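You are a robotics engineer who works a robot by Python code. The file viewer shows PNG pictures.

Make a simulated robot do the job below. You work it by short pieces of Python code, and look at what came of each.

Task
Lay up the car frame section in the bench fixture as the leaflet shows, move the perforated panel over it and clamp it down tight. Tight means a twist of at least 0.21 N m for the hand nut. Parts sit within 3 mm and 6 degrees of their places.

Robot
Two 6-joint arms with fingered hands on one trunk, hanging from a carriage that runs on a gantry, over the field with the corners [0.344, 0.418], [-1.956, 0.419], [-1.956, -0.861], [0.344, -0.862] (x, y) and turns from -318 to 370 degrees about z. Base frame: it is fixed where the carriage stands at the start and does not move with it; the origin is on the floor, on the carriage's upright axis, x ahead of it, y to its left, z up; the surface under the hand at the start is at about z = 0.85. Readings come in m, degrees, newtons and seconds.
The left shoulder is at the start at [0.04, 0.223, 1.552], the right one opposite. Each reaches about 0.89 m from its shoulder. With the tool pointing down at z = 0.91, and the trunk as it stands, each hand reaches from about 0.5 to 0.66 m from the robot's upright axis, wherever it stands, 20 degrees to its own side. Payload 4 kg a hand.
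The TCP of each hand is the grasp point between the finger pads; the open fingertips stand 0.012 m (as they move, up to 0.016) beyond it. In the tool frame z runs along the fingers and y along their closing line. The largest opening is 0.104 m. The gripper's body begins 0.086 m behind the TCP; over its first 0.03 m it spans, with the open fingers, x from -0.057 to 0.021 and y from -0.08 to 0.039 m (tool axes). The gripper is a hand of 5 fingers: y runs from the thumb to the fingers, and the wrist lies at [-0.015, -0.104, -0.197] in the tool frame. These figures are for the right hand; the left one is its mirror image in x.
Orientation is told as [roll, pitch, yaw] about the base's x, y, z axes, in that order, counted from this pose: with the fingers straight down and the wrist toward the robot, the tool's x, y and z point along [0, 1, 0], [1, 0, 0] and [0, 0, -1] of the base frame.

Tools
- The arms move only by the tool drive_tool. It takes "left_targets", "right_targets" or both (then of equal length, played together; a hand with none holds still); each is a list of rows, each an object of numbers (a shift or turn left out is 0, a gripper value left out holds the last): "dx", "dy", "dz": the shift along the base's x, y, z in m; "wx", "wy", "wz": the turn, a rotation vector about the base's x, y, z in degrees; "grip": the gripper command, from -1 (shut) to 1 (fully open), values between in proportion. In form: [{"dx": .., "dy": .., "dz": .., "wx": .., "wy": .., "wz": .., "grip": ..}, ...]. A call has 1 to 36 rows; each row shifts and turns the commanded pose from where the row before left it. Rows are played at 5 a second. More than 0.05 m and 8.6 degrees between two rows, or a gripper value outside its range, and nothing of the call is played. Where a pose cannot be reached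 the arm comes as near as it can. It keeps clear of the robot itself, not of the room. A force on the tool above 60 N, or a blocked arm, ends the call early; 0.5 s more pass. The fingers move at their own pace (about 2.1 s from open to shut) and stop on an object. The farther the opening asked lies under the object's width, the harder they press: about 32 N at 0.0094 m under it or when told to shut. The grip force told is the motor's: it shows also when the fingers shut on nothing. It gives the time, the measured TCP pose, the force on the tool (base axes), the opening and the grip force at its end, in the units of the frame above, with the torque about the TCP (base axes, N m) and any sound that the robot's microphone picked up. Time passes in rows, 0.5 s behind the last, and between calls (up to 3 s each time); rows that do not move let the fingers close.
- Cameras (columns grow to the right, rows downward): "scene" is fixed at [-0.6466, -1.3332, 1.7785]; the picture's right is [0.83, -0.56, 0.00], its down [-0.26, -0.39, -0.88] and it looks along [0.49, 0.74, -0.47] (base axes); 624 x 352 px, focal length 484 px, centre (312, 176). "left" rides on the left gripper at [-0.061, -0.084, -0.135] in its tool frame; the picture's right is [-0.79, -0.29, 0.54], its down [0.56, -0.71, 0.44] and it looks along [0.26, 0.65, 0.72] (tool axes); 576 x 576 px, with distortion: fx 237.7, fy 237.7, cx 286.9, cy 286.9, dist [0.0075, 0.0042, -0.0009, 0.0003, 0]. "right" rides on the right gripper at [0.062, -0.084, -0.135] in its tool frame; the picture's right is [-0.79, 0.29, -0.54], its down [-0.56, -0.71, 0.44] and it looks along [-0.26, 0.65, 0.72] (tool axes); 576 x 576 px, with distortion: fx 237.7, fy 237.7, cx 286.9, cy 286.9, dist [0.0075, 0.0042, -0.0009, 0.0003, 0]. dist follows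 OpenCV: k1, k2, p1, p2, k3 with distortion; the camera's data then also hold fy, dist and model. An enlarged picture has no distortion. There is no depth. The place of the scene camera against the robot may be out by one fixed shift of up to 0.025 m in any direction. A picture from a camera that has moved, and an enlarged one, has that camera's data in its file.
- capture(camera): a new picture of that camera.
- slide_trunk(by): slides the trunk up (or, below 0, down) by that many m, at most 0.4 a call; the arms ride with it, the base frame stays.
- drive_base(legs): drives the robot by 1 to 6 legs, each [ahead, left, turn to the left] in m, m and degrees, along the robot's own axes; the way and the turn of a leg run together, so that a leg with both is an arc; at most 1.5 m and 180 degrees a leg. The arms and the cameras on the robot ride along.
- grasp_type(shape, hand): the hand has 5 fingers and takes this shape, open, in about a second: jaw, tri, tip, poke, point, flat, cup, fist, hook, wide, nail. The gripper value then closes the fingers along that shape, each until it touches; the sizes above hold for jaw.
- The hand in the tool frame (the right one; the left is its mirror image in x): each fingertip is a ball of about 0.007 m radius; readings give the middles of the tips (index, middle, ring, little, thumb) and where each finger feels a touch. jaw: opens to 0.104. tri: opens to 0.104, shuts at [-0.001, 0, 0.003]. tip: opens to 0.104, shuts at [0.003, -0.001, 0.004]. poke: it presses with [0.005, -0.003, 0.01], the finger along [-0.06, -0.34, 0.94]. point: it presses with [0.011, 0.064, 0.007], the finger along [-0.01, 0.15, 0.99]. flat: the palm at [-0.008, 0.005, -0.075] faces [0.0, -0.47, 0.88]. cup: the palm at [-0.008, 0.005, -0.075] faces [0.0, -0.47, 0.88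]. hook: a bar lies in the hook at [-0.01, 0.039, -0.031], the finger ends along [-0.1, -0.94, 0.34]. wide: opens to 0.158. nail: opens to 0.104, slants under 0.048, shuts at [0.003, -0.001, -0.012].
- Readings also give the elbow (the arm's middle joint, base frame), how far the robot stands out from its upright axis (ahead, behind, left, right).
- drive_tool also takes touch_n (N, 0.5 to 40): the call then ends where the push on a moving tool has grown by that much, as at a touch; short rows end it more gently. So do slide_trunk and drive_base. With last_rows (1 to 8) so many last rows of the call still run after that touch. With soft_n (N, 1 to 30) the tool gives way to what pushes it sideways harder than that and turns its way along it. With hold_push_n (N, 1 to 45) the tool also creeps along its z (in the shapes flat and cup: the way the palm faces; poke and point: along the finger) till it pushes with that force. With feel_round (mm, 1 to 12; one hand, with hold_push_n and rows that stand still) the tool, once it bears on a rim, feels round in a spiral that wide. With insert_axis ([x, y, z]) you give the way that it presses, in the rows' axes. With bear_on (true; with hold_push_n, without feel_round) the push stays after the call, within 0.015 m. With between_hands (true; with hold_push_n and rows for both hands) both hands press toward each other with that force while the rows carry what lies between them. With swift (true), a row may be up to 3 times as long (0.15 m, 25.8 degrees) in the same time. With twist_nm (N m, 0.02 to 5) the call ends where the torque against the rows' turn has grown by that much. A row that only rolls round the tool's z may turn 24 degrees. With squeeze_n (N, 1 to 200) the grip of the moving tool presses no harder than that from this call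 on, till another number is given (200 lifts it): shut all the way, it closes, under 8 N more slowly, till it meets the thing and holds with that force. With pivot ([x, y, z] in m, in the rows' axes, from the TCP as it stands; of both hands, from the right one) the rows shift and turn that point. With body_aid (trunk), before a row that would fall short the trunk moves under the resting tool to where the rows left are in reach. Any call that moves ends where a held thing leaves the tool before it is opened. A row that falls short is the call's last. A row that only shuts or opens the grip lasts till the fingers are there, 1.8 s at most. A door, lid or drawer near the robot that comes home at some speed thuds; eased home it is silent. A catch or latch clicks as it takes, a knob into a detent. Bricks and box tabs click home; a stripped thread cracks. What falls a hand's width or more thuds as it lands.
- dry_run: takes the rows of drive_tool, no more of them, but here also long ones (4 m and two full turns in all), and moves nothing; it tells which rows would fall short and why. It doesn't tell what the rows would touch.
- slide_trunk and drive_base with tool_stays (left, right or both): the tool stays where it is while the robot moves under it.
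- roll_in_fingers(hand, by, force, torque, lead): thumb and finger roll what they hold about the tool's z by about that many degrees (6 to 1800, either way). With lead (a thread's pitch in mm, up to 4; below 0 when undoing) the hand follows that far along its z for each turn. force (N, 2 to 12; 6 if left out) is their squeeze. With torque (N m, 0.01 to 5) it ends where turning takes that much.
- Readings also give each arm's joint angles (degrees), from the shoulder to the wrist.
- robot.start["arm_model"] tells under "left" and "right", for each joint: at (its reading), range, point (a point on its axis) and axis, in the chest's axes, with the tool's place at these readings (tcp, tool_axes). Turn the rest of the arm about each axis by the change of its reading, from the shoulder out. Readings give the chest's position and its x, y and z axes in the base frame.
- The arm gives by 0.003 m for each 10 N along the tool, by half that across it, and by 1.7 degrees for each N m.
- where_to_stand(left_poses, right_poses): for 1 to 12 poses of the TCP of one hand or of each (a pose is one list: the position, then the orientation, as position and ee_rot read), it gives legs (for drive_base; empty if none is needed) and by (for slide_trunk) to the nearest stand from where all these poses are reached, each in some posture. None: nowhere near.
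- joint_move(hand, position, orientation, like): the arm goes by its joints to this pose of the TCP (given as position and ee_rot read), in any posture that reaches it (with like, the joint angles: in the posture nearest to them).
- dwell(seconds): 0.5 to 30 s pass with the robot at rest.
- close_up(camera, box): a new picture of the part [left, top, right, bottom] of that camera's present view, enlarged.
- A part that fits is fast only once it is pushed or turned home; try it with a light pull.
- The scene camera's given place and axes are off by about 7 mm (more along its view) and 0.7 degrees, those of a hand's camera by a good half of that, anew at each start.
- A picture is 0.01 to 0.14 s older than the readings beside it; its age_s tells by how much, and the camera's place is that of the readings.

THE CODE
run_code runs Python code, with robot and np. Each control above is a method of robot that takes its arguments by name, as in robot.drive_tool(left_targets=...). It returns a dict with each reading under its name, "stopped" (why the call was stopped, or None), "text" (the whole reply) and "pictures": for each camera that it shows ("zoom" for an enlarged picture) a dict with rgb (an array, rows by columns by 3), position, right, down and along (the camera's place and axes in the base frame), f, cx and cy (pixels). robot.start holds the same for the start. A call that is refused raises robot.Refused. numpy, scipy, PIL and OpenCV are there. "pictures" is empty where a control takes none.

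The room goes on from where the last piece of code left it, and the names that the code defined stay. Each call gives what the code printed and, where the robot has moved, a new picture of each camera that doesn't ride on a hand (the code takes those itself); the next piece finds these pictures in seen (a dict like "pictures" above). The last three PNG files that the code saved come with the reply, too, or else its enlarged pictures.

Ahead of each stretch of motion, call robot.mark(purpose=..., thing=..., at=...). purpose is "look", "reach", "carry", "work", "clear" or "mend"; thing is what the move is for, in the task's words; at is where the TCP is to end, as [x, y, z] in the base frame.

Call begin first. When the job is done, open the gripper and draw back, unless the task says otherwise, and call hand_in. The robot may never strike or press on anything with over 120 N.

Request:
begin()

```text
The code runs in /workdir/runs/start0.
time_s: 0.0
left_position: [0.3561, 0.4077, 1.1003]
left_ee_rot: [-0.1, 0.0, -0.1]
left_force: [-0.2, 0.1, 1.4]
left_wrist_torque: [0.02, -0.01, -0.02]
left_finger_gap: 0.1039
left_grip_force: 0.0
left_shape: jaw
left_fingertips: [[-0.011, 0.0578, 0.0036], [0.0096, 0.0589, 0.0036], [0.0316, 0.0591, 0.0001], [0.0549, 0.055, -0.0179], [-0.0001, -0.0592, 0.0023]]
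left_joint angles: [-32.9, 48.5, 0.0, 123.7, 20.0, -49.1, 33.3]
left_elbow: [-0.059, 0.4798, 1.3457]
right_position: [0.5916, -0.4247, 1.1164]
right_ee_rot: [0.1, -0.1, 0.0]
right_force: [-0.3, 0.5, -0.1]
right_wrist_torque: [-0.01, 0.0, -0.03]
right_finger_gap: 0.1035
right_grip_force: 0.0
right_shape: jaw
right_fingertips: [[0.0116, 0.0576, 0.003], [-0.0103, 0.0585, 0.0041], [-0.0309, 0.0583, -0.0004], [-0.0556, 0.0546, -0.018], [0.0001, -0.0589, 0.0016]]
right_joint angles: [21.5, 21.8, 0.0, 82.6, 22.8, -67.6, -3.0]
right_elbow: [0.1848, -0.3515, 1.2665]
trunk travel left (down, up): [-0.725, 0.075]
robot x, y, heading: [-0.0011, 0.0027, -0.2]
stands out: [0.668, 0.128, 0.561, 0.487]
chest position: [-0.0008, 0.0002, 1.5514]
chest axes: [[1.0, 0.0, 0.0], [0.0, 1.0, 0.0], [0.0, 0.0, 1.0]]
at 0 s; pictures: scene
```

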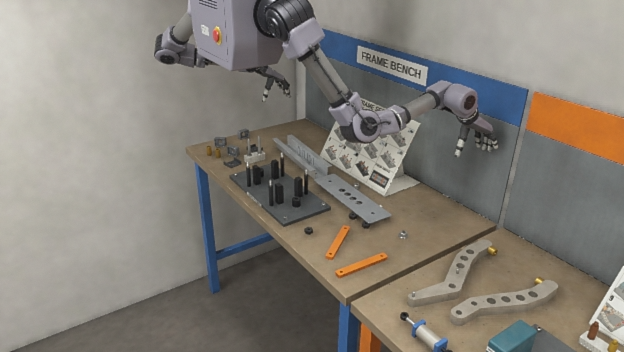

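```python
from PIL import Image
print(robot.start.keys())
print(robot.start['text'] if 'text' in robot.start else '')
print(robot.start['arm_model'])
def save(p,name):
    Image.fromarray(np.asarray(p['rgb']).astype('uint8')).save(name)
r=robot.close_up(camera='scene',box=[310,90,430,200]); z=r['pictures']['zoom']; print(z['rgb'].shape,{k:v for k,v in z.items() if k!='rgb'}); save(z,'leaf.png')
r=robot.capture(camera='left'); save(r['pictures']['left'],'l.png')
r=robot.capture(camera='right'); save(r['pictures']['right'],'r.png')
print({k:v for k,v in r['pictures']['right'].items() if k!='rgb'})
```

```text
dict_keys(['stopped', 'text', 'time_s', 'left_position', 'left_ee_rot', 'left_force', 'left_wrist_torque', 'left_finger_gap', 'left_grip_force', 'left_shape', 'left_fingertips', 'left_joint angles', 'left_elbow', 'right_position', 'right_ee_rot', 'right_force', 'right_wrist_torque', 'right_finger_gap', 'right_grip_force', 'right_shape', 'right_fingertips', 'right_joint angles', 'right_elbow', 'trunk travel left (down, up)', 'robot x, y, heading', 'stands out', 'chest position', 'chest axes', 'pictures', 'arm_model'])
time_s: 0.0
left_position: [0.3561, 0.4077, 1.1003]
left_ee_rot: [-0.1, 0.0, -0.1]
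left_force: [-0.2, 0.1, 1.4]
left_wrist_torque: [0.02, -0.01, -0.02]
left_finger_gap: 0.1039
left_grip_force: 0.0
left_shape: jaw
left_fingertips: [[-0.011, 0.0578, 0.0036], [0.0096, 0.0589, 0.0036], [0.0316, 0.0591, 0.0001], [0.0549, 0.055, -0.0179], [-0.0001, -0.0592, 0.0023]]
left_joint angles: [-32.9, 48.5, 0.0, 123.7, 20.0, -49.1, 33.3]
left_elbow: [-0.059, 0.4798, 1.3457]
right_position: [0.5916, -0.4247, 1.1164]
right_ee_rot: [0.1, -0.1, 0.0]
right_force: [-0.3, 0.5, -0.1]
right_wrist_torque: [-0.01, 0.0, -0.03]
right_finger_gap: 0.1035
right_grip_force: 0.0
right_shape: jaw
right_fingertips: [[0.0116, 0.0576, 0.003], [-0.0103, 0.0585, 0.0041], [-0.0309, 0.0583, -0.0004], [-0.0556, 0.0546, -0.018], [0.0001, -0.0589, 0.0016]]
right_joint angles: [21.5, 21.8, 0.0, 82.6, 22.8, -67.6, -3.0]
right_elbow: [0.1848, -0.3515, 1.2665]
trunk travel left (down, up): [-0.725, 0.075]
robot x, y, heading: [-0.0011, 0.0027, -0.2]
stands out: [0.668, 0.128, 0.561, 0.487]
chest position: [-0.0008, 0.0002, 1.5514]
chest axes: [[1.0, 0.0, 0.0], [0.0, 1.0, 0.0], [0.0, 0.0, 1.0]]
{'left': {'at': [-32.86, 48.49, 0.0, 123.7, 19.95, -49.11, 33.31], 'range': [[-66.0, 170.0], [-23.0, 147.0], [0.0, 0.0], [2.0, 144.0], [-164.0, 164.0], [-115.0, 115.0], [-172.0, 172.0]], 'point': [[0.04, 0.1524, 0.0], [0.04, 0.223, 0.0], [0.0029, 0.3003, -0.0575], [-0.0583, 0.4807, -0.208], [0.0355, 0.4585, -0.2452], [0.2517, 0.4235, -0.2544], [0.2848, 0.4235, -0.2984]], 'axis': [[0.0, -1.0, 0.0], [0.84, 0.0, -0.5426], [0.0, 0.0, 0.0], [-0.4063, -0.6628, -0.629], [-0.8984, 0.4155, 0.1424], [-0.4389, -0.8356, -0.3305], [-0.6019, 0.0003, 0.7986]], 'slides': [False, False, False, False, False, False, False], 'tcp': [0.3561, 0.4084, -0.4517], 'tool_axes': [[0.0003, 1.0, -0.0001], [1.0, -0.0003, 0.0001], [0.0001, -0.0001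, -1.0]]}, 'right': {'at': [21.49, 21.84, 0.0, 82.59, 22.79, -67.64, -2.98], 'range': [[-66.0, 170.0], [-23.0, 147.0], [0.0, 0.0], [2.0, 144.0], [-164.0, 164.0], [-115.0, 115.0], [-172.0, 172.0]], 'point': [[0.04, -0.1523, 0.0], [0.04, -0.223, 0.0], [0.0751, -0.2614, -0.0891], [0.1852, -0.351, -0.2861], [0.2873, -0.3669, -0.2886], [0.4877, -0.4395, -0.2376], [0.5208, -0.4395, -0.2815]], 'axis': [[0.0, -1.0, 0.0], [-0.9305, 0.0, -0.3664], [0.0, 0.0, 0.0], [-0.1363, -0.9282, 0.3462], [0.9666, -0.048, 0.2519], [-0.0415, -0.9987, -0.0309], [0.6018, -0.0003, -0.7987]], 'slides': [False, False, False, False, False, False, False], 'tcp': [0.5922, -0.4246, -0.4348], 'tool_axes': [[0.0, 1.0, -0.0004], [1.0, 0.0, -0.0001], [-0.0001, -0.0004, -1.0]]}}
(352, 624, 3) {'position': array([-0.6466, -1.3332,  1.7785]), 'right': array([ 0.8315, -0.5555,  0.    ]), 'down': array([-0.2589, -0.3876, -0.8847]), 'along': array([ 0.4915,  0.7357, -0.4661]), 'f': 1547.4, 'cx': 126.4, 'cy': 275.2, 'age_s': 0.024}
{'position': array([ 0.5089, -0.3628,  1.2526]), 'right': array([ 0.2881, -0.7889,  0.5428]), 'down': array([-0.7051, -0.5584, -0.4371]), 'along': array([ 0.648 , -0.2568, -0.7171]), 'f': 237.7, 'cx': 286.9, 'cy': 286.9, 'fy': 237.7, 'dist': array([ 0.0075,  0.0042, -0.0009,  0.0003,  0.    ]), 'model': 'radial', 'age_s': 0.025}
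at 0 s; pictures: leaf.png, l.png, r.png
```

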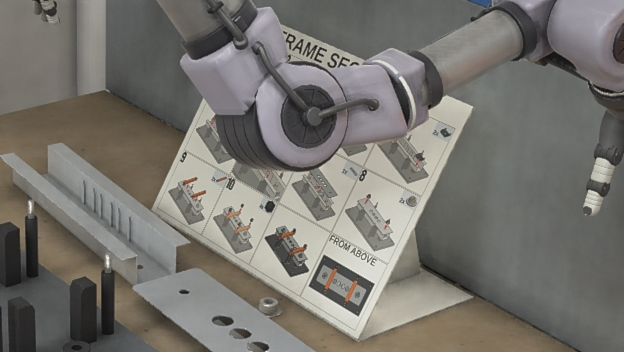

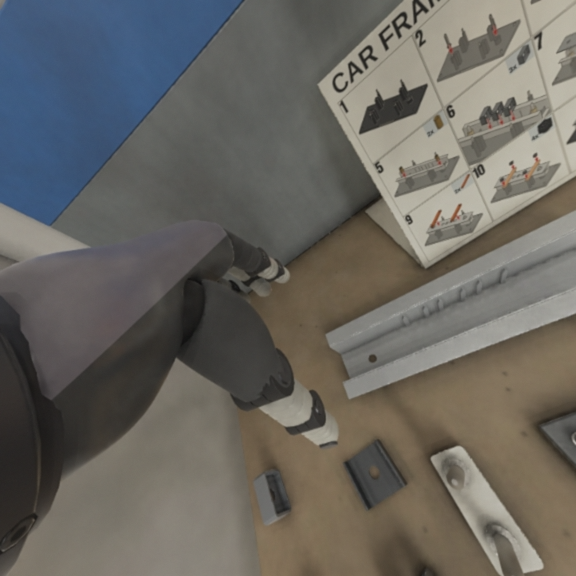

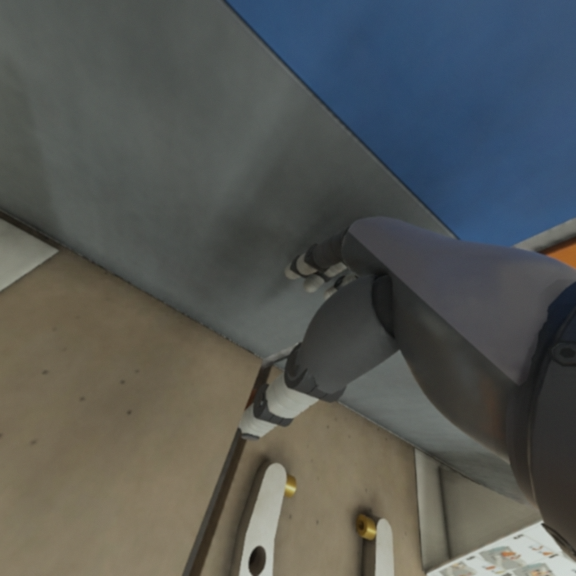

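```python
def zoom(cam,box,name,scale=1):
    r=robot.close_up(camera=cam,box=box); z=r['pictures']['zoom']
    im=Image.fromarray(np.asarray(z['rgb']).astype('uint8'))
    if scale!=1: im=im.resize((int(im.width*scale),int(im.height*scale)),Image.LANCZOS)
    im.save(name); return z
z1=zoom('scene',[195,120,299,179],'a.png',2)
z2=zoom('scene',[225,150,345,230],'b.png',2)
z3=zoom('scene',[295,180,425,280],'c.png',2)
for z in (z1,z2,z3): print({k:v for k,v in z.items() if k!='rgb'})
```

```text
{'position': array([-0.6466, -1.3332,  1.7785]), 'right': array([ 0.8315, -0.5555,  0.    ]), 'down': array([-0.2589, -0.3876, -0.8847]), 'along': array([ 0.4915,  0.7357, -0.4661]), 'f': 2884.9, 'cx': 699.8, 'cy': 334.1, 'age_s': 0.024}
{'position': array([-0.6466, -1.3332,  1.7785]), 'right': array([ 0.8315, -0.5555,  0.    ]), 'down': array([-0.2589, -0.3876, -0.8847]), 'along': array([ 0.4915,  0.7357, -0.4661]), 'f': 2127.6, 'cx': 430.8, 'cy': 114.4, 'age_s': 0.024}
{'position': array([-0.6466, -1.3332,  1.7785]), 'right': array([ 0.8315, -0.5555,  0.    ]), 'down': array([-0.2589, -0.3876, -0.8847]), 'along': array([ 0.4915,  0.7357, -0.4661]), 'f': 1702.1, 'cx': 143.0, 'cy': -14.1, 'age_s': 0.024}
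at 0 s; pictures: a.png, b.png, c.png
```

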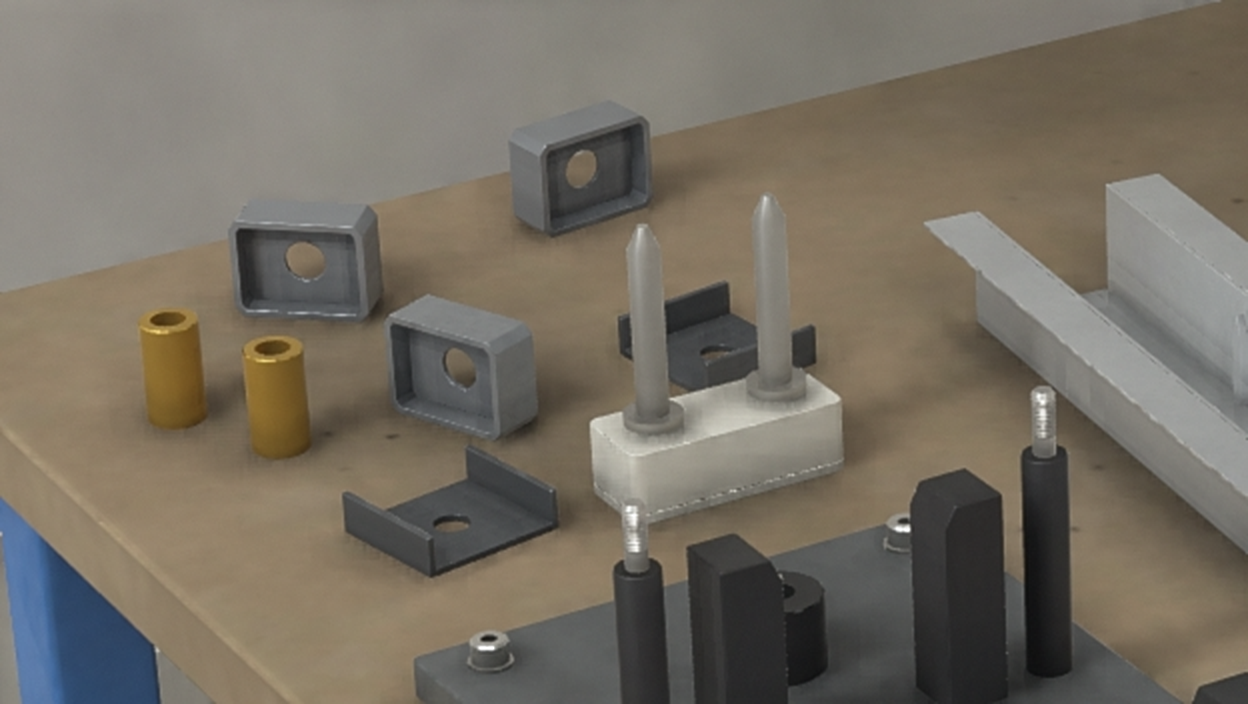

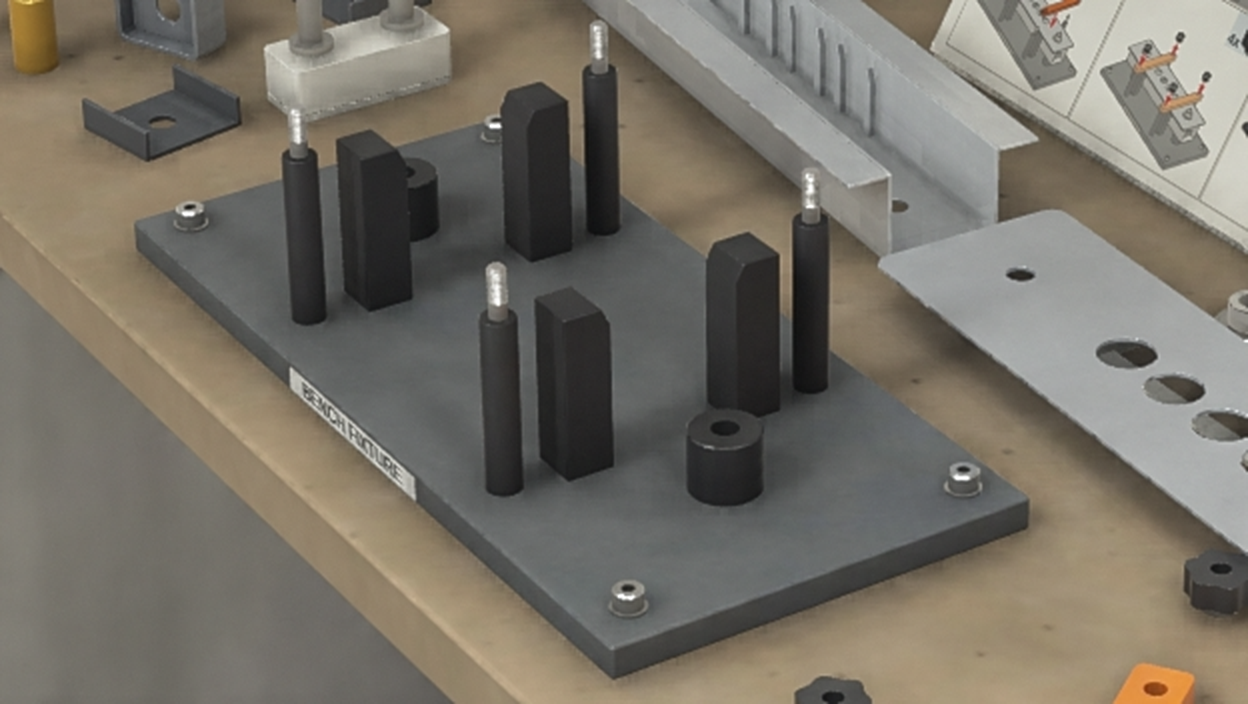

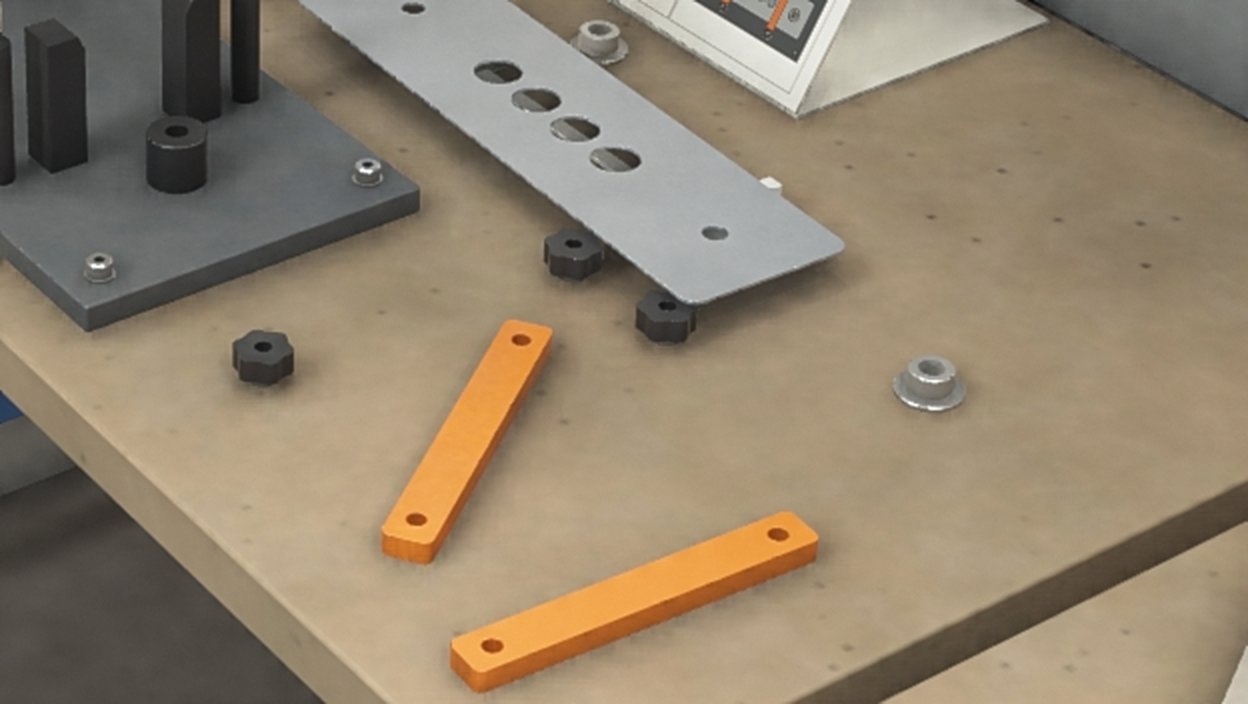

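```python
z4=zoom('left',[330,0,576,246],'a.png',2)
z5=zoom('left',[380,80,576,276],'b.png',2)
z6=zoom('scene',[320,130,424,200],'c.png',2)
```

```text
at 0 s; pictures: a.png, b.png, c.png
```

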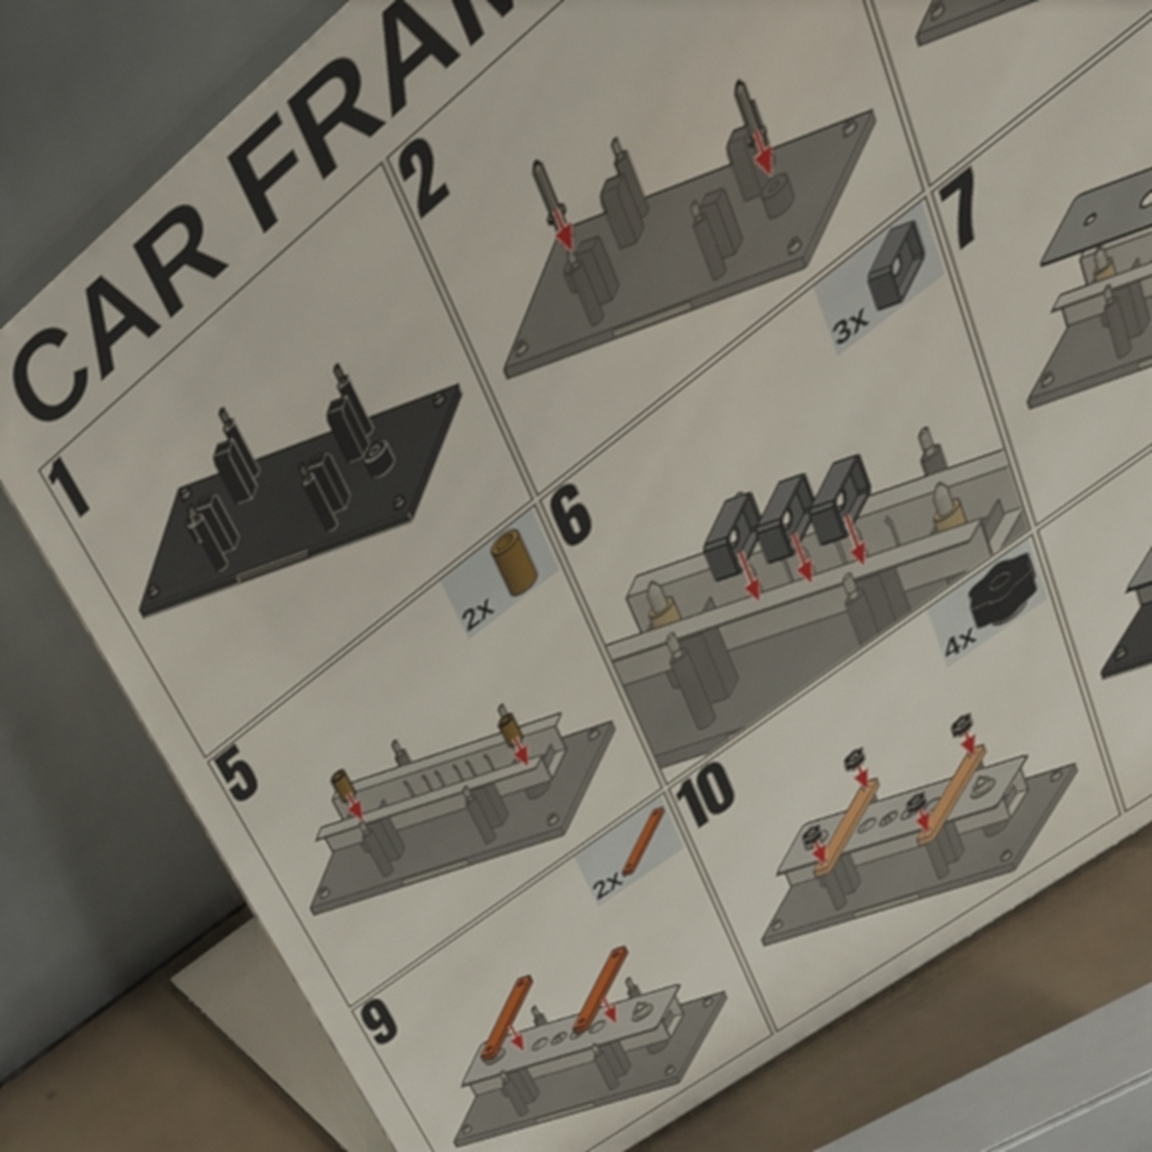

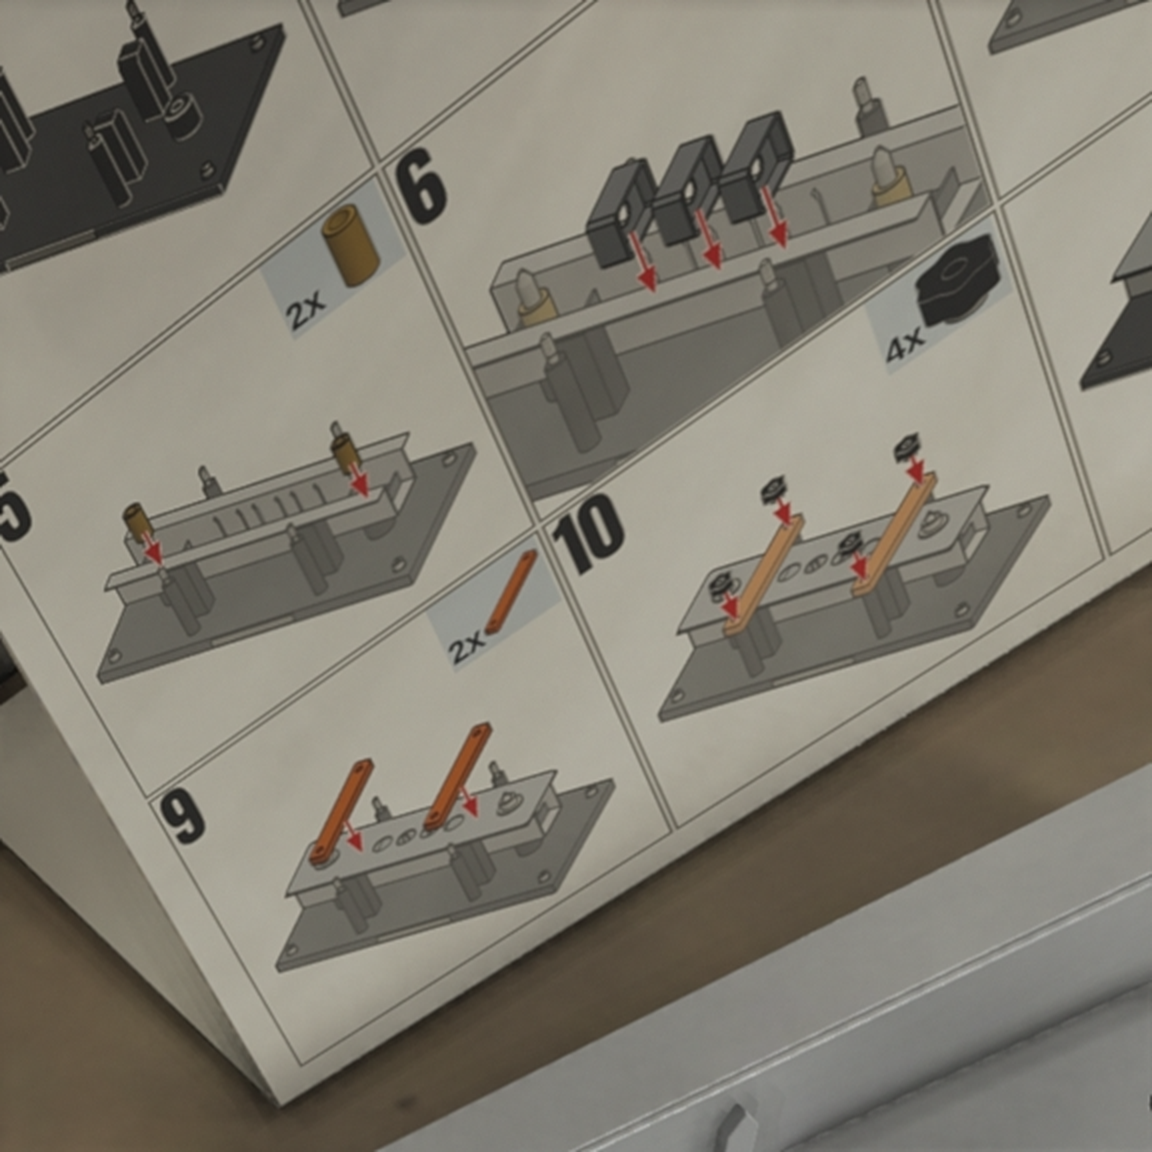

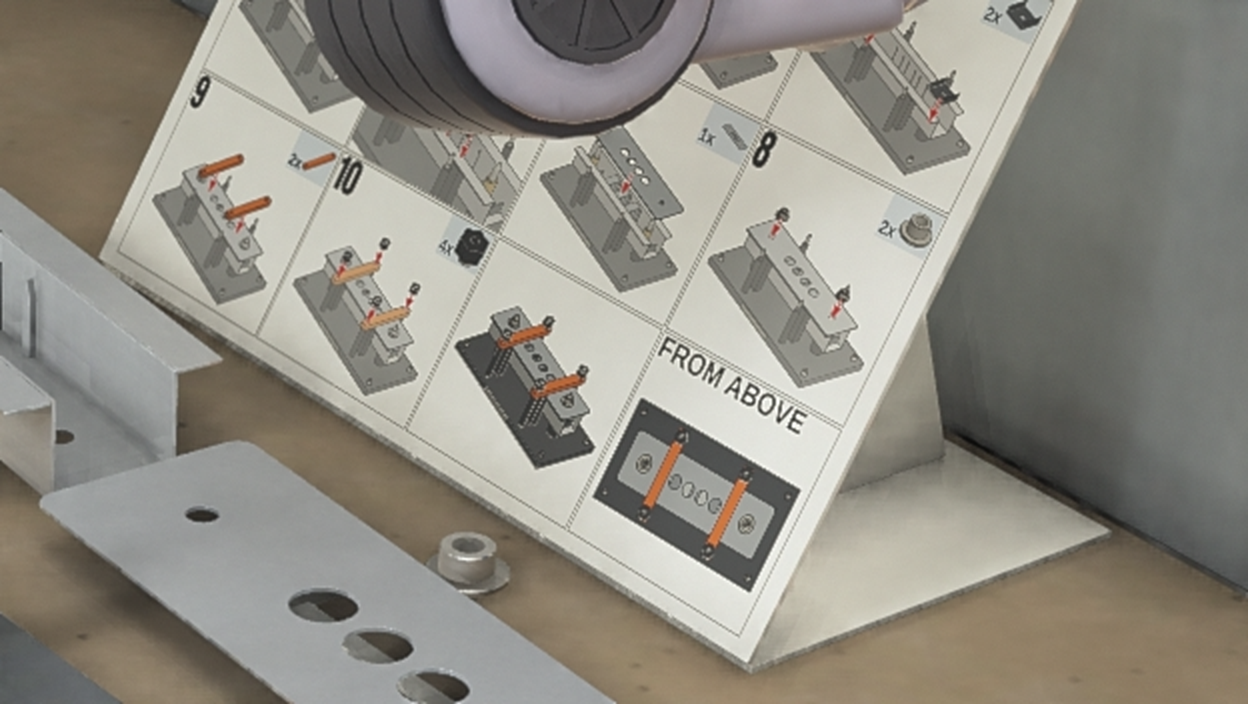

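```python
import time, cv2, pickle
from scipy.spatial.transform import Rotation as Rot
from scipy.optimize import least_squares
np.set_printoptions(precision=4,suppress=True,linewidth=160)
def cam_R(p): return np.array([p['right'],p['down'],p['along']],float)
def ray(p,u,v):
    if 'dist' in p and p.get('dist') is not None and np.any(np.asarray(p['dist'])!=0):
        K=np.array([[p['f'],0,p['cx']],[0,p.get('fy',p['f']),p['cy']],[0,0,1.]])
        x,y=cv2.undistortPoints(np.array([[[u,v]]],float),K,np.asarray(p['dist'],float))[0,0]
    else: x,y=(u-p['cx'])/p['f'],(v-p['cy'])/p['f']
    d=cam_R(p).T@np.array([x,y,1.]); return np.array(p['position'],float),d/np.linalg.norm(d)
def onz(p,u,v,z):
    o,d=ray(p,u,v); return o+d*(z-o[2])/d[2]
def proj(p,X):
    X=np.atleast_2d(np.asarray(X,float)); c=(X-np.asarray(p['position']))@cam_R(p).T
    x=c[:,0]/c[:,2]; y=c[:,1]/c[:,2]
    if p.get('dist') is not None:
        k1,k2,p1,p2,k3=p['dist']; r2=x*x+y*y; f=1+k1*r2+k2*r2**2+k3*r2**3
        x,y=x*f+2*p1*x*y+p2*(r2+2*x*x), y*f+p1*(r2+2*y*y)+2*p2*x*y
    return np.c_[x*p['f']+p['cx'],y*p.get('fy',p['f'])+p['cy']]
for n,(z,pts) in {'a':(z1,{'sleeve1':(176,412),'sleeve2':(280,441),'bulk1':(305,315),'bulk2':(465,420),'bulk3':(583,215),'plate1':(452,525),'plate2':(717,355),'holder':(718,480)}),
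  'b':(z2,{'c1':(615,678),'c2':(1028,526),'c3':(137,246)}),
  'c':(z3,{'nut1':(263,375),'nut2':(573,268),'nut3':(666,332),'collar':(929,392),'bar1':(465,450),'bar2':(635,610)})}.items():
    for k,(u,v) in pts.items(): print(k,onz(z,u/2,v/2,0.85))
print(onz(z2,725/2,428/2,0.89))
print(robot.start['pictures'].keys())
```

```text
sleeve1 [0.064 0.561 0.85 ]
sleeve2 [0.0862 0.5157 0.85  ]
bulk1 [0.1414 0.616  0.85  ]
bulk2 [0.1515 0.494  0.85  ]
bulk3 [0.2762 0.6445 0.85  ]
plate1 [0.1088 0.4156 0.85  ]
plate2 [0.2577 0.4934 0.85  ]
holder [0.2065 0.3953 0.85  ]
c1 [ 0.0437 -0.1268  0.85  ]
c2 [ 0.2433 -0.125   0.85  ]
c3 [0.0431 0.3051 0.85  ]
nut1 [ 0.0938 -0.2052  0.85  ]
nut2 [ 0.2751 -0.2131  0.85  ]
nut3 [ 0.2773 -0.2837  0.85  ]
collar [ 0.3485 -0.3924  0.85  ]
bar1 [ 0.138  -0.3077  0.85  ]
bar2 [ 0.1295 -0.4427  0.85  ]
[ 0.1459 -0.0458  0.89  ]
dict_keys(['scene', 'right', 'left'])
at 0 s; pictures: none, as the robot has not moved
```

```python
def topview(pics,x0,x1,y0,y1,z,res=0.001):
    # picture up = +x, left = +y
    xs=np.arange(x1,x0,-res); ys=np.arange(y1,y0,-res)
    XX,YY=np.meshgrid(xs,ys,indexing='ij'); P=np.c_[XX.ravel(),YY.ravel(),np.full(XX.size,z)]
    out=np.zeros(XX.shape+(3,),np.uint8)
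    for p in pics:
        uv=proj(p,P).astype(np.float32); h,w=p['rgb'].shape[:2]
        dep=(P-np.asarray(p['position']))@np.asarray(p['along'])
        m=((uv[:,0]>=0)&(uv[:,0]<w-1)&(uv[:,1]>=0)&(uv[:,1]<h-1)&(dep>0)).reshape(XX.shape)
        im=cv2.remap(np.asarray(p['rgb']).astype(np.uint8),uv[:,0].reshape(XX.shape),uv[:,1].reshape(XX.shape),cv2.INTER_CUBIC)
        out[m]=im[m]
    return out
def grid(out,x0,x1,y0,y1,res,step=0.05):
    out=out.copy()
    for x in np.arange(np.ceil(x0/step)*step,x1,step):
        r=int(round((x1-x)/res)); cv2.line(out,(0,r),(12,r),(255,255,0),1); cv2.putText(out,'%.2f'%x,(14,r+4),0,0.4,(255,255,0),1)
        for y in np.arange(np.ceil(y0/step)*step,y1,step):
            c=int(round((y1-y)/res)); cv2.drawMarker(out,(c,r),(255,255,0),cv2.MARKER_CROSS,5,1)
    for y in np.arange(np.ceil(y0/step)*step,y1,step):
        c=int(round((y1-y)/res)); cv2.putText(out,'%.2f'%y,(c-14,12),0,0.35,(255,255,0),1)
    return out
tiles=[]
for l in range(180,500,100):
    for t in range(110,320,55):
        tiles.append(robot.close_up(camera='scene',box=[l,t,l+104,t+59])['pictures']['zoom'])
tiles0=tiles
o=topview(tiles,-0.05,0.7,-0.6,0.75,0.85)
Image.fromarray(grid(o,-0.05,0.7,-0.6,0.75,0.001)).save('a.png')
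L0=robot.capture(camera='left')['pictures']['left']
o=topview([L0],0.1,0.7,0.0,0.75,0.85,0.0007)
Image.fromarray(grid(o,0.1,0.7,0.0,0.75,0.0007)).save('b.png')
z7=zoom('left',[240,330,576,576],'c.png',2)
```

```text
at 0 s; pictures: a.png, b.png, c.png
```

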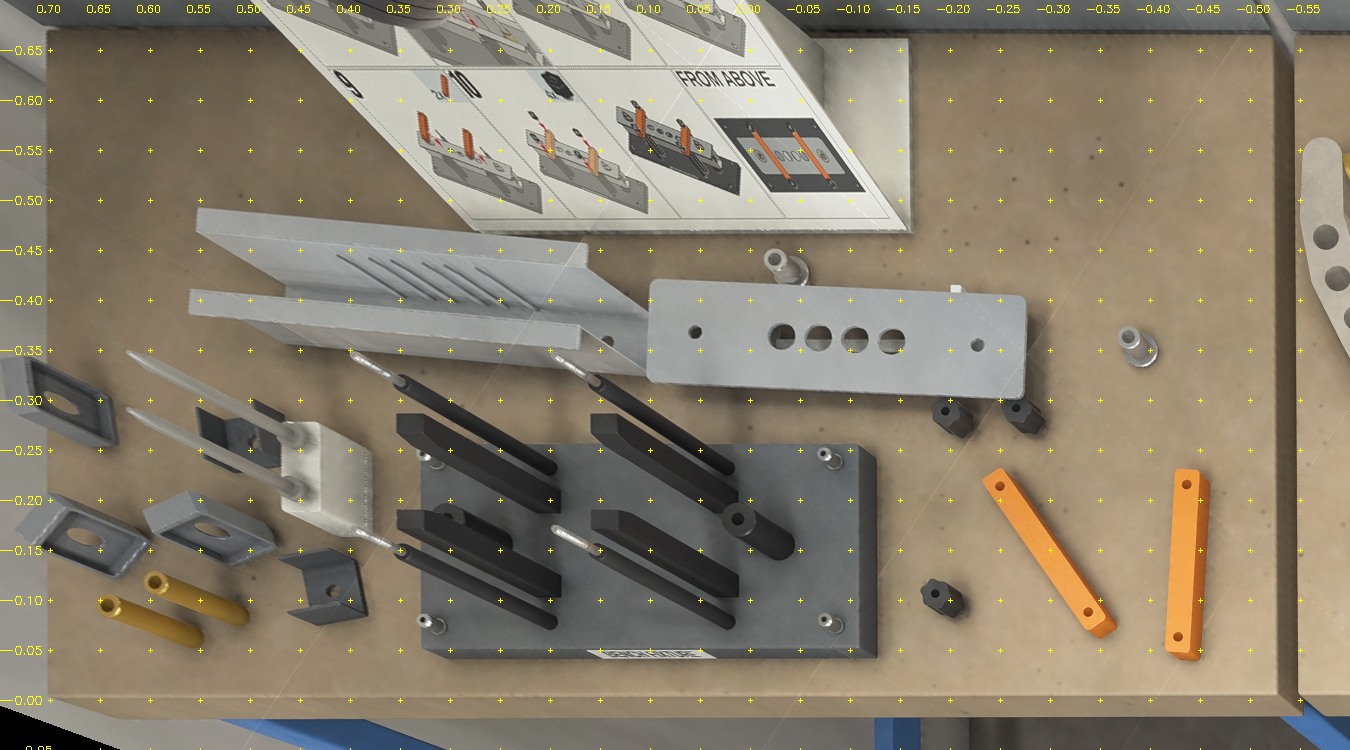

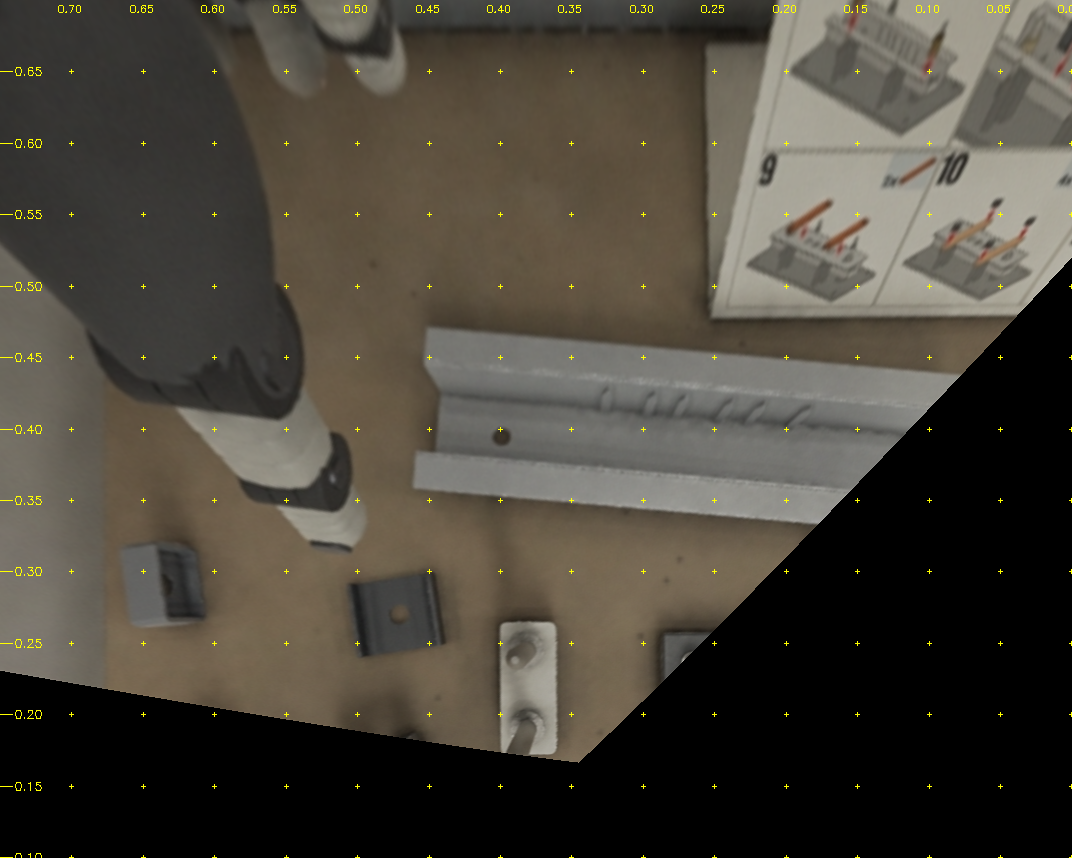

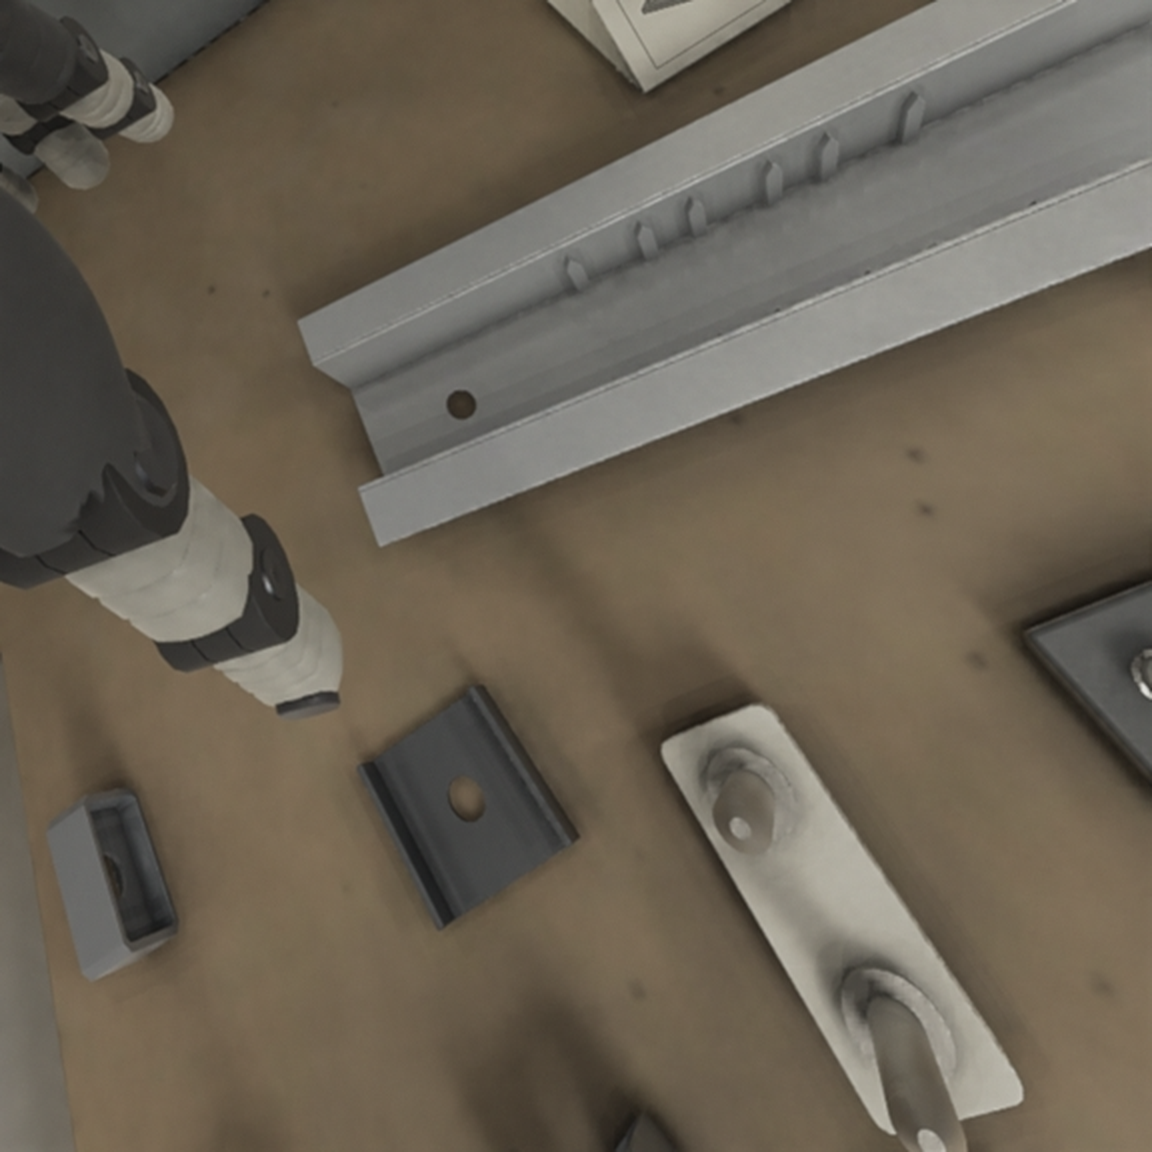

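```python
AM=robot.start['arm_model']
R0=np.array([[0,1,0],[1,0,0],[0,0,-1.]]).T   # columns = tool axes
def Rtool(rpy): return Rot.from_euler('xyz',rpy,degrees=True).as_matrix()@R0
def rpy_of(R): return Rot.from_matrix(R@R0.T).as_euler('xyz',degrees=True)
IDX=[0,1,3,4,5,6]
def rodr(a,t):
    K=np.array([[0,-a[2],a[1]],[a[2],0,-a[0]],[-a[1],a[0],0]]); return np.eye(3)+np.sin(t)*K+(1-np.cos(t))*K@K
MD={}
for h in ('left','right'):
    m=AM[h]; ax=np.array(m['axis'])[IDX]; ax/=np.linalg.norm(ax,axis=1)[:,None]
    U,_,Vt=np.linalg.svd(np.array(m['tool_axes']).T)
    MD[h]=dict(at=np.array(m['at'])[IDX],rng=np.array(m['range'])[IDX],pt=np.array(m['point'])[IDX],ax=ax,tcp=np.array(m['tcp']),R=U@Vt)
def fk(h,q,full=False):
    m=MD[h]; R=np.eye(3); t=np.zeros(3); P=[];A=[]
    for i in range(6):
        P.append(R@m['pt'][i]+t); A.append(R@m['ax'][i])
        Ri=rodr(m['ax'][i],np.radians(q[i]-m['at'][i])); ti=m['pt'][i]-Ri@m['pt'][i]
        t=R@ti+t; R=R@Ri
    p=R@m['tcp']+t; RR=R@m['R']
    return (p,RR,np.array(P),np.array(A)) if full else (p,RR)
def ik(h,p,R,q0=None,it=60):
    m=MD[h]; q=np.array(m['at'] if q0 is None else q0,float)
    for k in range(it):
        pp,RR,P,A=fk(h,q,True)
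        e=np.r_[p-pp,0.3*Rot.from_matrix(R@RR.T).as_rotvec()]
        if np.linalg.norm(e)<1e-5: break
        J=np.r_[np.cross(A,pp-P).T,0.3*A.T]
        dq=np.degrees(np.linalg.solve(J.T@J+1e-4*np.eye(6),J.T@e))
        dq*=min(1,20/np.abs(dq).max())
        q=np.clip(q+dq,m['rng'][:,0],m['rng'][:,1])
    return q,np.linalg.norm(e)
def margin(h,q): return np.minimum(q-MD[h]['rng'][:,0],MD[h]['rng'][:,1]-q).min()
# reach map for left hand, chest frame
for dz in (-0.65,-0.55,-0.45):
  for yaw in (0,-45,-90,45,90):
    print('dz',dz,'yaw',yaw)
    for x in np.arange(0.75,0.1,-0.1):
        s=''
        for y in np.arange(0.7,-0.35,-0.1):
            q,e=ik('left',np.array([x,y,dz]),Rtool([0,0,yaw]))
            s+=' %3d'%margin('left',q) if e<1e-3 else '   .'
        print('%.2f'%x,s)
```

```text
dz -0.65 yaw 0
0.75    .   .   .   .   .   .   .   .   .   .   .
0.65    .   .   .   .   .   .   .   .   .   .   .
0.55    .   .   .  36  26  15   6   0   .   .   .
0.45    .   .  49  39  26  13   2   .   .   .   .
0.35    .  56  50  42  27  12   .   .   .   .   .
0.25    .  40  33  31  28  10   .   .   .   .   .
0.15    .  24  18  17  18   9   .   .   .   .   .
dz -0.65 yaw -45
0.75    .   .   .   .   .   .   .   .   .   .   .
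0.65    .   .   .   .   .   .   .   .   .   .   .
0.55    .   .   .   .  33  23  13   4   .   .   .
0.45    .   .   .  47  36  23  11   0   .   .   .
0.35    .   .  58  53  39  24   8   .   .   .   .
0.25    .  33  44  37  36  24   6   .   .   .   .
0.15    .  44  27  21  21  22   4   .   .   .   .
dz -0.65 yaw -90
0.75    .   .   .   .   .   .   .   .   .   .   .
0.65    .   .   .   .   .   .   .   .   .   .   .
0.55    .   .   .   .   .   .   .   .   .   .   .
0.45    .   .   .   .  33  26  15   5   .   .   .
0.35    .   .   .  31  31  27  13   1   .   .   .
0.25    .   .  33  38  36  28  11   .   .   .   .
0.15    .   .  42  34  33  29   9   .   .   .   .
dz -0.65 yaw 45
0.75    .   .   .   .   .   .   .   .   .   .   .
0.65    .   .   .   .   .   .   .   .   .   .   .
0.55    .   .   1  29  19  11   4   .   .   .   .
0.45    .  35  40  30  18   8   .   .   .   .   .
0.35   32  53  43  31  18   5   .   .   .   .   .
0.25   50  39  35  33  17   3   .   .   .   .   .
0.15    .  23  20  20  19   4   .   .   .   .   .
dz -0.65 yaw 90
0.75    .   .   .   .   .   .   .   .   .   .   .
0.65    .   .   .   .   .   .   .   .   .   .   .
0.55    .   .   .   .   .   .   .   .   .   .   .
0.45    .   .  34  25  15   6   .   .   .   .   .
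0.35   11  46  37  25  13   2   .   .   .   .   .
0.25   48  49  40  26  12   .   .   .   .   .   .
0.15   39  32  30  27  11   .   .   .   .   .   .
dz -0.55 yaw 0
0.75    .   .   .   .   .   .   .   .   .   .   .
0.65    .   .   .  35  25  15   6   0   .   .   .
0.55    .  22  49  39  26  13   1   .   .   .   .
0.45    .  65  58  45  28  10   .   .   .   .   .
0.35   53  42  38  35  29   6   .   .   .   .   .
0.25   39  19  15  20  22   3   .   .   .   .   .
0.15   16   .   .   1   8   1   .   .   .   .   .
dz -0.55 yaw -45
0.75    .   .   .   .   .   .   .   .   .   .   .
0.65    .   .   .   .   .  23  14   .   .   .   .
0.55    .   .   .  46  36  23  11   .   .   .   .
0.45    .   .  49  50  40  23   7   .   .   .   .
0.35    .  51  50  41  32  24   2   .   .   .   .
0.25    .   .  23  22  21  18   .   .   .   .   .
0.15    .  16   1   .   8  12   .   .   .   .   .
dz -0.55 yaw -90
0.75    .   .   .   .   .   .   .   .   .   .   .
0.65    .   .   .   .   .   .   .   .   .   .   .
0.55    .   .   .   .  27  26  15   6   .   .   .
0.45    .   .   .  20  19  18  13   0   .   .   .
0.35    .   .  23  26  23  17  10   .   .   .   .
0.25    .   .   .  40  29  21   5   .   .   .   .
0.15    .   .   .   .  19  15   1   .   .   .   .
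dz -0.55 yaw 45
0.75    .   .   .   .   .   .   .   .   .   .   .
0.65    .   .   .  26  19  11   .   .   .   .   .
0.55    .  39  40  29  18   7   .   .   .   .   .
0.45   46  56  46  32  16   2   .   .   .   .   .
0.35   52  44  44  34  14   .   .   .   .   .   .
0.25   25  20  23  28  13   .   .   .   .   .   .
0.15    .   .   3  10  13   .   .   .   .   .   .
dz -0.55 yaw 90
0.75    .   .   .   .   .   .   .   .   .   .   .
0.65    .   .   .   .   .   .   .   .   .   .   .
0.55    .   .  34  25  15   6   .   .   .   .   .
0.45   26  43  34  25  13   1   .   .   .   .   .
0.35   50  38  30  26  10   .   .   .   .   .   .
0.25   40  37  31  27   7   .   .   .   .   .   .
0.15   13  13  19  24   4   .   .   .   .   .   .
dz -0.45 yaw 0
0.75    .   .   .   .   .  14   .   .   .   .   .
0.65    .   .  46  38  26  14   3   .   .   .   .
0.55    .  57  53  44  28  11   .   .   .   .   .
0.45   56  57  41  31  27   6   .   .   .   .   .
0.35    .   .   .  18  12   .   .   .   .   .   .
0.25    .   .   .   .   3   .   .   .   .   .   .
0.15    .   .   .   .   .   .   .   .   .   .   .
dz -0.45 yaw -45
0.75    .   .   .   .   .   .   .   .   .   .   .
0.65    .   .   .  34  34  23  12   2   .   .   .
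0.55    .   .  36  36  32  23   8   .   .   .   .
0.45    .  38  48  40  32  24   1   .   .   .   .
0.35    .   .   4  24  15  13   .   .   .   .   .
0.25   30   .   .   .   6   0   .   .   .   .   .
0.15    .   .   .   .   .   .   .   .   .   .   .
dz -0.45 yaw -90
0.75    .   .   .   .   .   .   .   .   .   .   .
0.65    .   .   .   .   .   .   .   .   .   .   .
0.55    .   .   .  12  11  11  13   3   .   .   .
0.45    .   .  10  12  10   5   4   .   .   .   .
0.35    .   .   .  30  21   5   .   .   .   .   .
0.25    .   .  13   7   .   7   .   .   .   .   .
0.15   13   .   .   .   .   .   .   .   .   .   .
dz -0.45 yaw 45
0.75    .   .   .   .   .   .   .   .   .   .   .
0.65    .   .  38  29  18   8   .   .   .   .   .
0.55   36  53  44  31  16   2   .   .   .   .   .
0.45   62  52  40  34  14   .   .   .   .   .   .
0.35   23   .  26  20  10   .   .   .   .   .   .
0.25    .   .   .  10   6   .   .   .   .   .   .
0.15    .   .   .   .   3   .   .   .   .   .   .
dz -0.45 yaw 90
0.75    .   .   .   .   .   .   .   .   .   .   .
0.65    .   .   .  16  16   .   .   .   .   .   .
0.55    .  37  27  21  13   3   .   .   .   .   .
0.45   38  25  17  14  11   .   .   .   .   .   .
0.35   37  23  13  11   6   .   .   .   .   .   .
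0.25    .   .  16  12   0   .   .   .   .   .   .
0.15    .   .   .   8   .   .   .   .   .   .   .
at 0 s; pictures: none, as the robot has not moved
```

```python
def zoomc(cam,u,v,w,name=None,scale=2):
    if cam=='scene': box=[u-w/2,v-w/2*352/624,u+w/2,v+w/2*352/624]
    else: box=[u-w/2,v-w/2,u+w/2,v+w/2]
    box=[int(round(b)) for b in box]
    z=robot.close_up(camera=cam,box=box)['pictures']['zoom']
    if name: show(z,name,scale)
    return z
def show(z,name,scale=2,pts=None,lines=None,ticks=True):
    im=np.array(Image.fromarray(np.asarray(z['rgb']).astype('uint8')).resize((z['rgb'].shape[1]*scale,z['rgb'].shape[0]*scale),Image.BICUBIC))
    S=lambda uv:((np.asarray(uv)+0.5)*scale-0.5)
    if pts is not None:
        for q in S(proj(z,pts)): cv2.drawMarker(im,(int(round(q[0])),int(round(q[1]))),(255,0,0),cv2.MARKER_CROSS,9,1)
    if lines is not None:
        for L in lines:
            cv2.polylines(im,[np.round(S(proj(z,L))*16).astype(np.int32)],False,(0,255,0),1,cv2.LINE_AA,4)
    Image.fromarray(im).save(name)
S0=robot.start['pictures']['scene']
st=robot.start
def tips(r,h):
    return np.array(r[h+'_position'])+np.array(r[h+'_fingertips'])@Rtool(r[h+'_ee_rot']).T
zr=zoomc('scene',478,135,104); show(zr,'a.png',2,pts=tips(st,'right'))
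zl=zoomc('scene',275,85,104); show(zl,'b.png',2,pts=tips(st,'left'))
zh=zoomc('left',250,360,260); show(zh,'c.png',2,pts=tips(st,'left'))
```

```text
at 0 s; pictures: a.png, b.png, c.png
```

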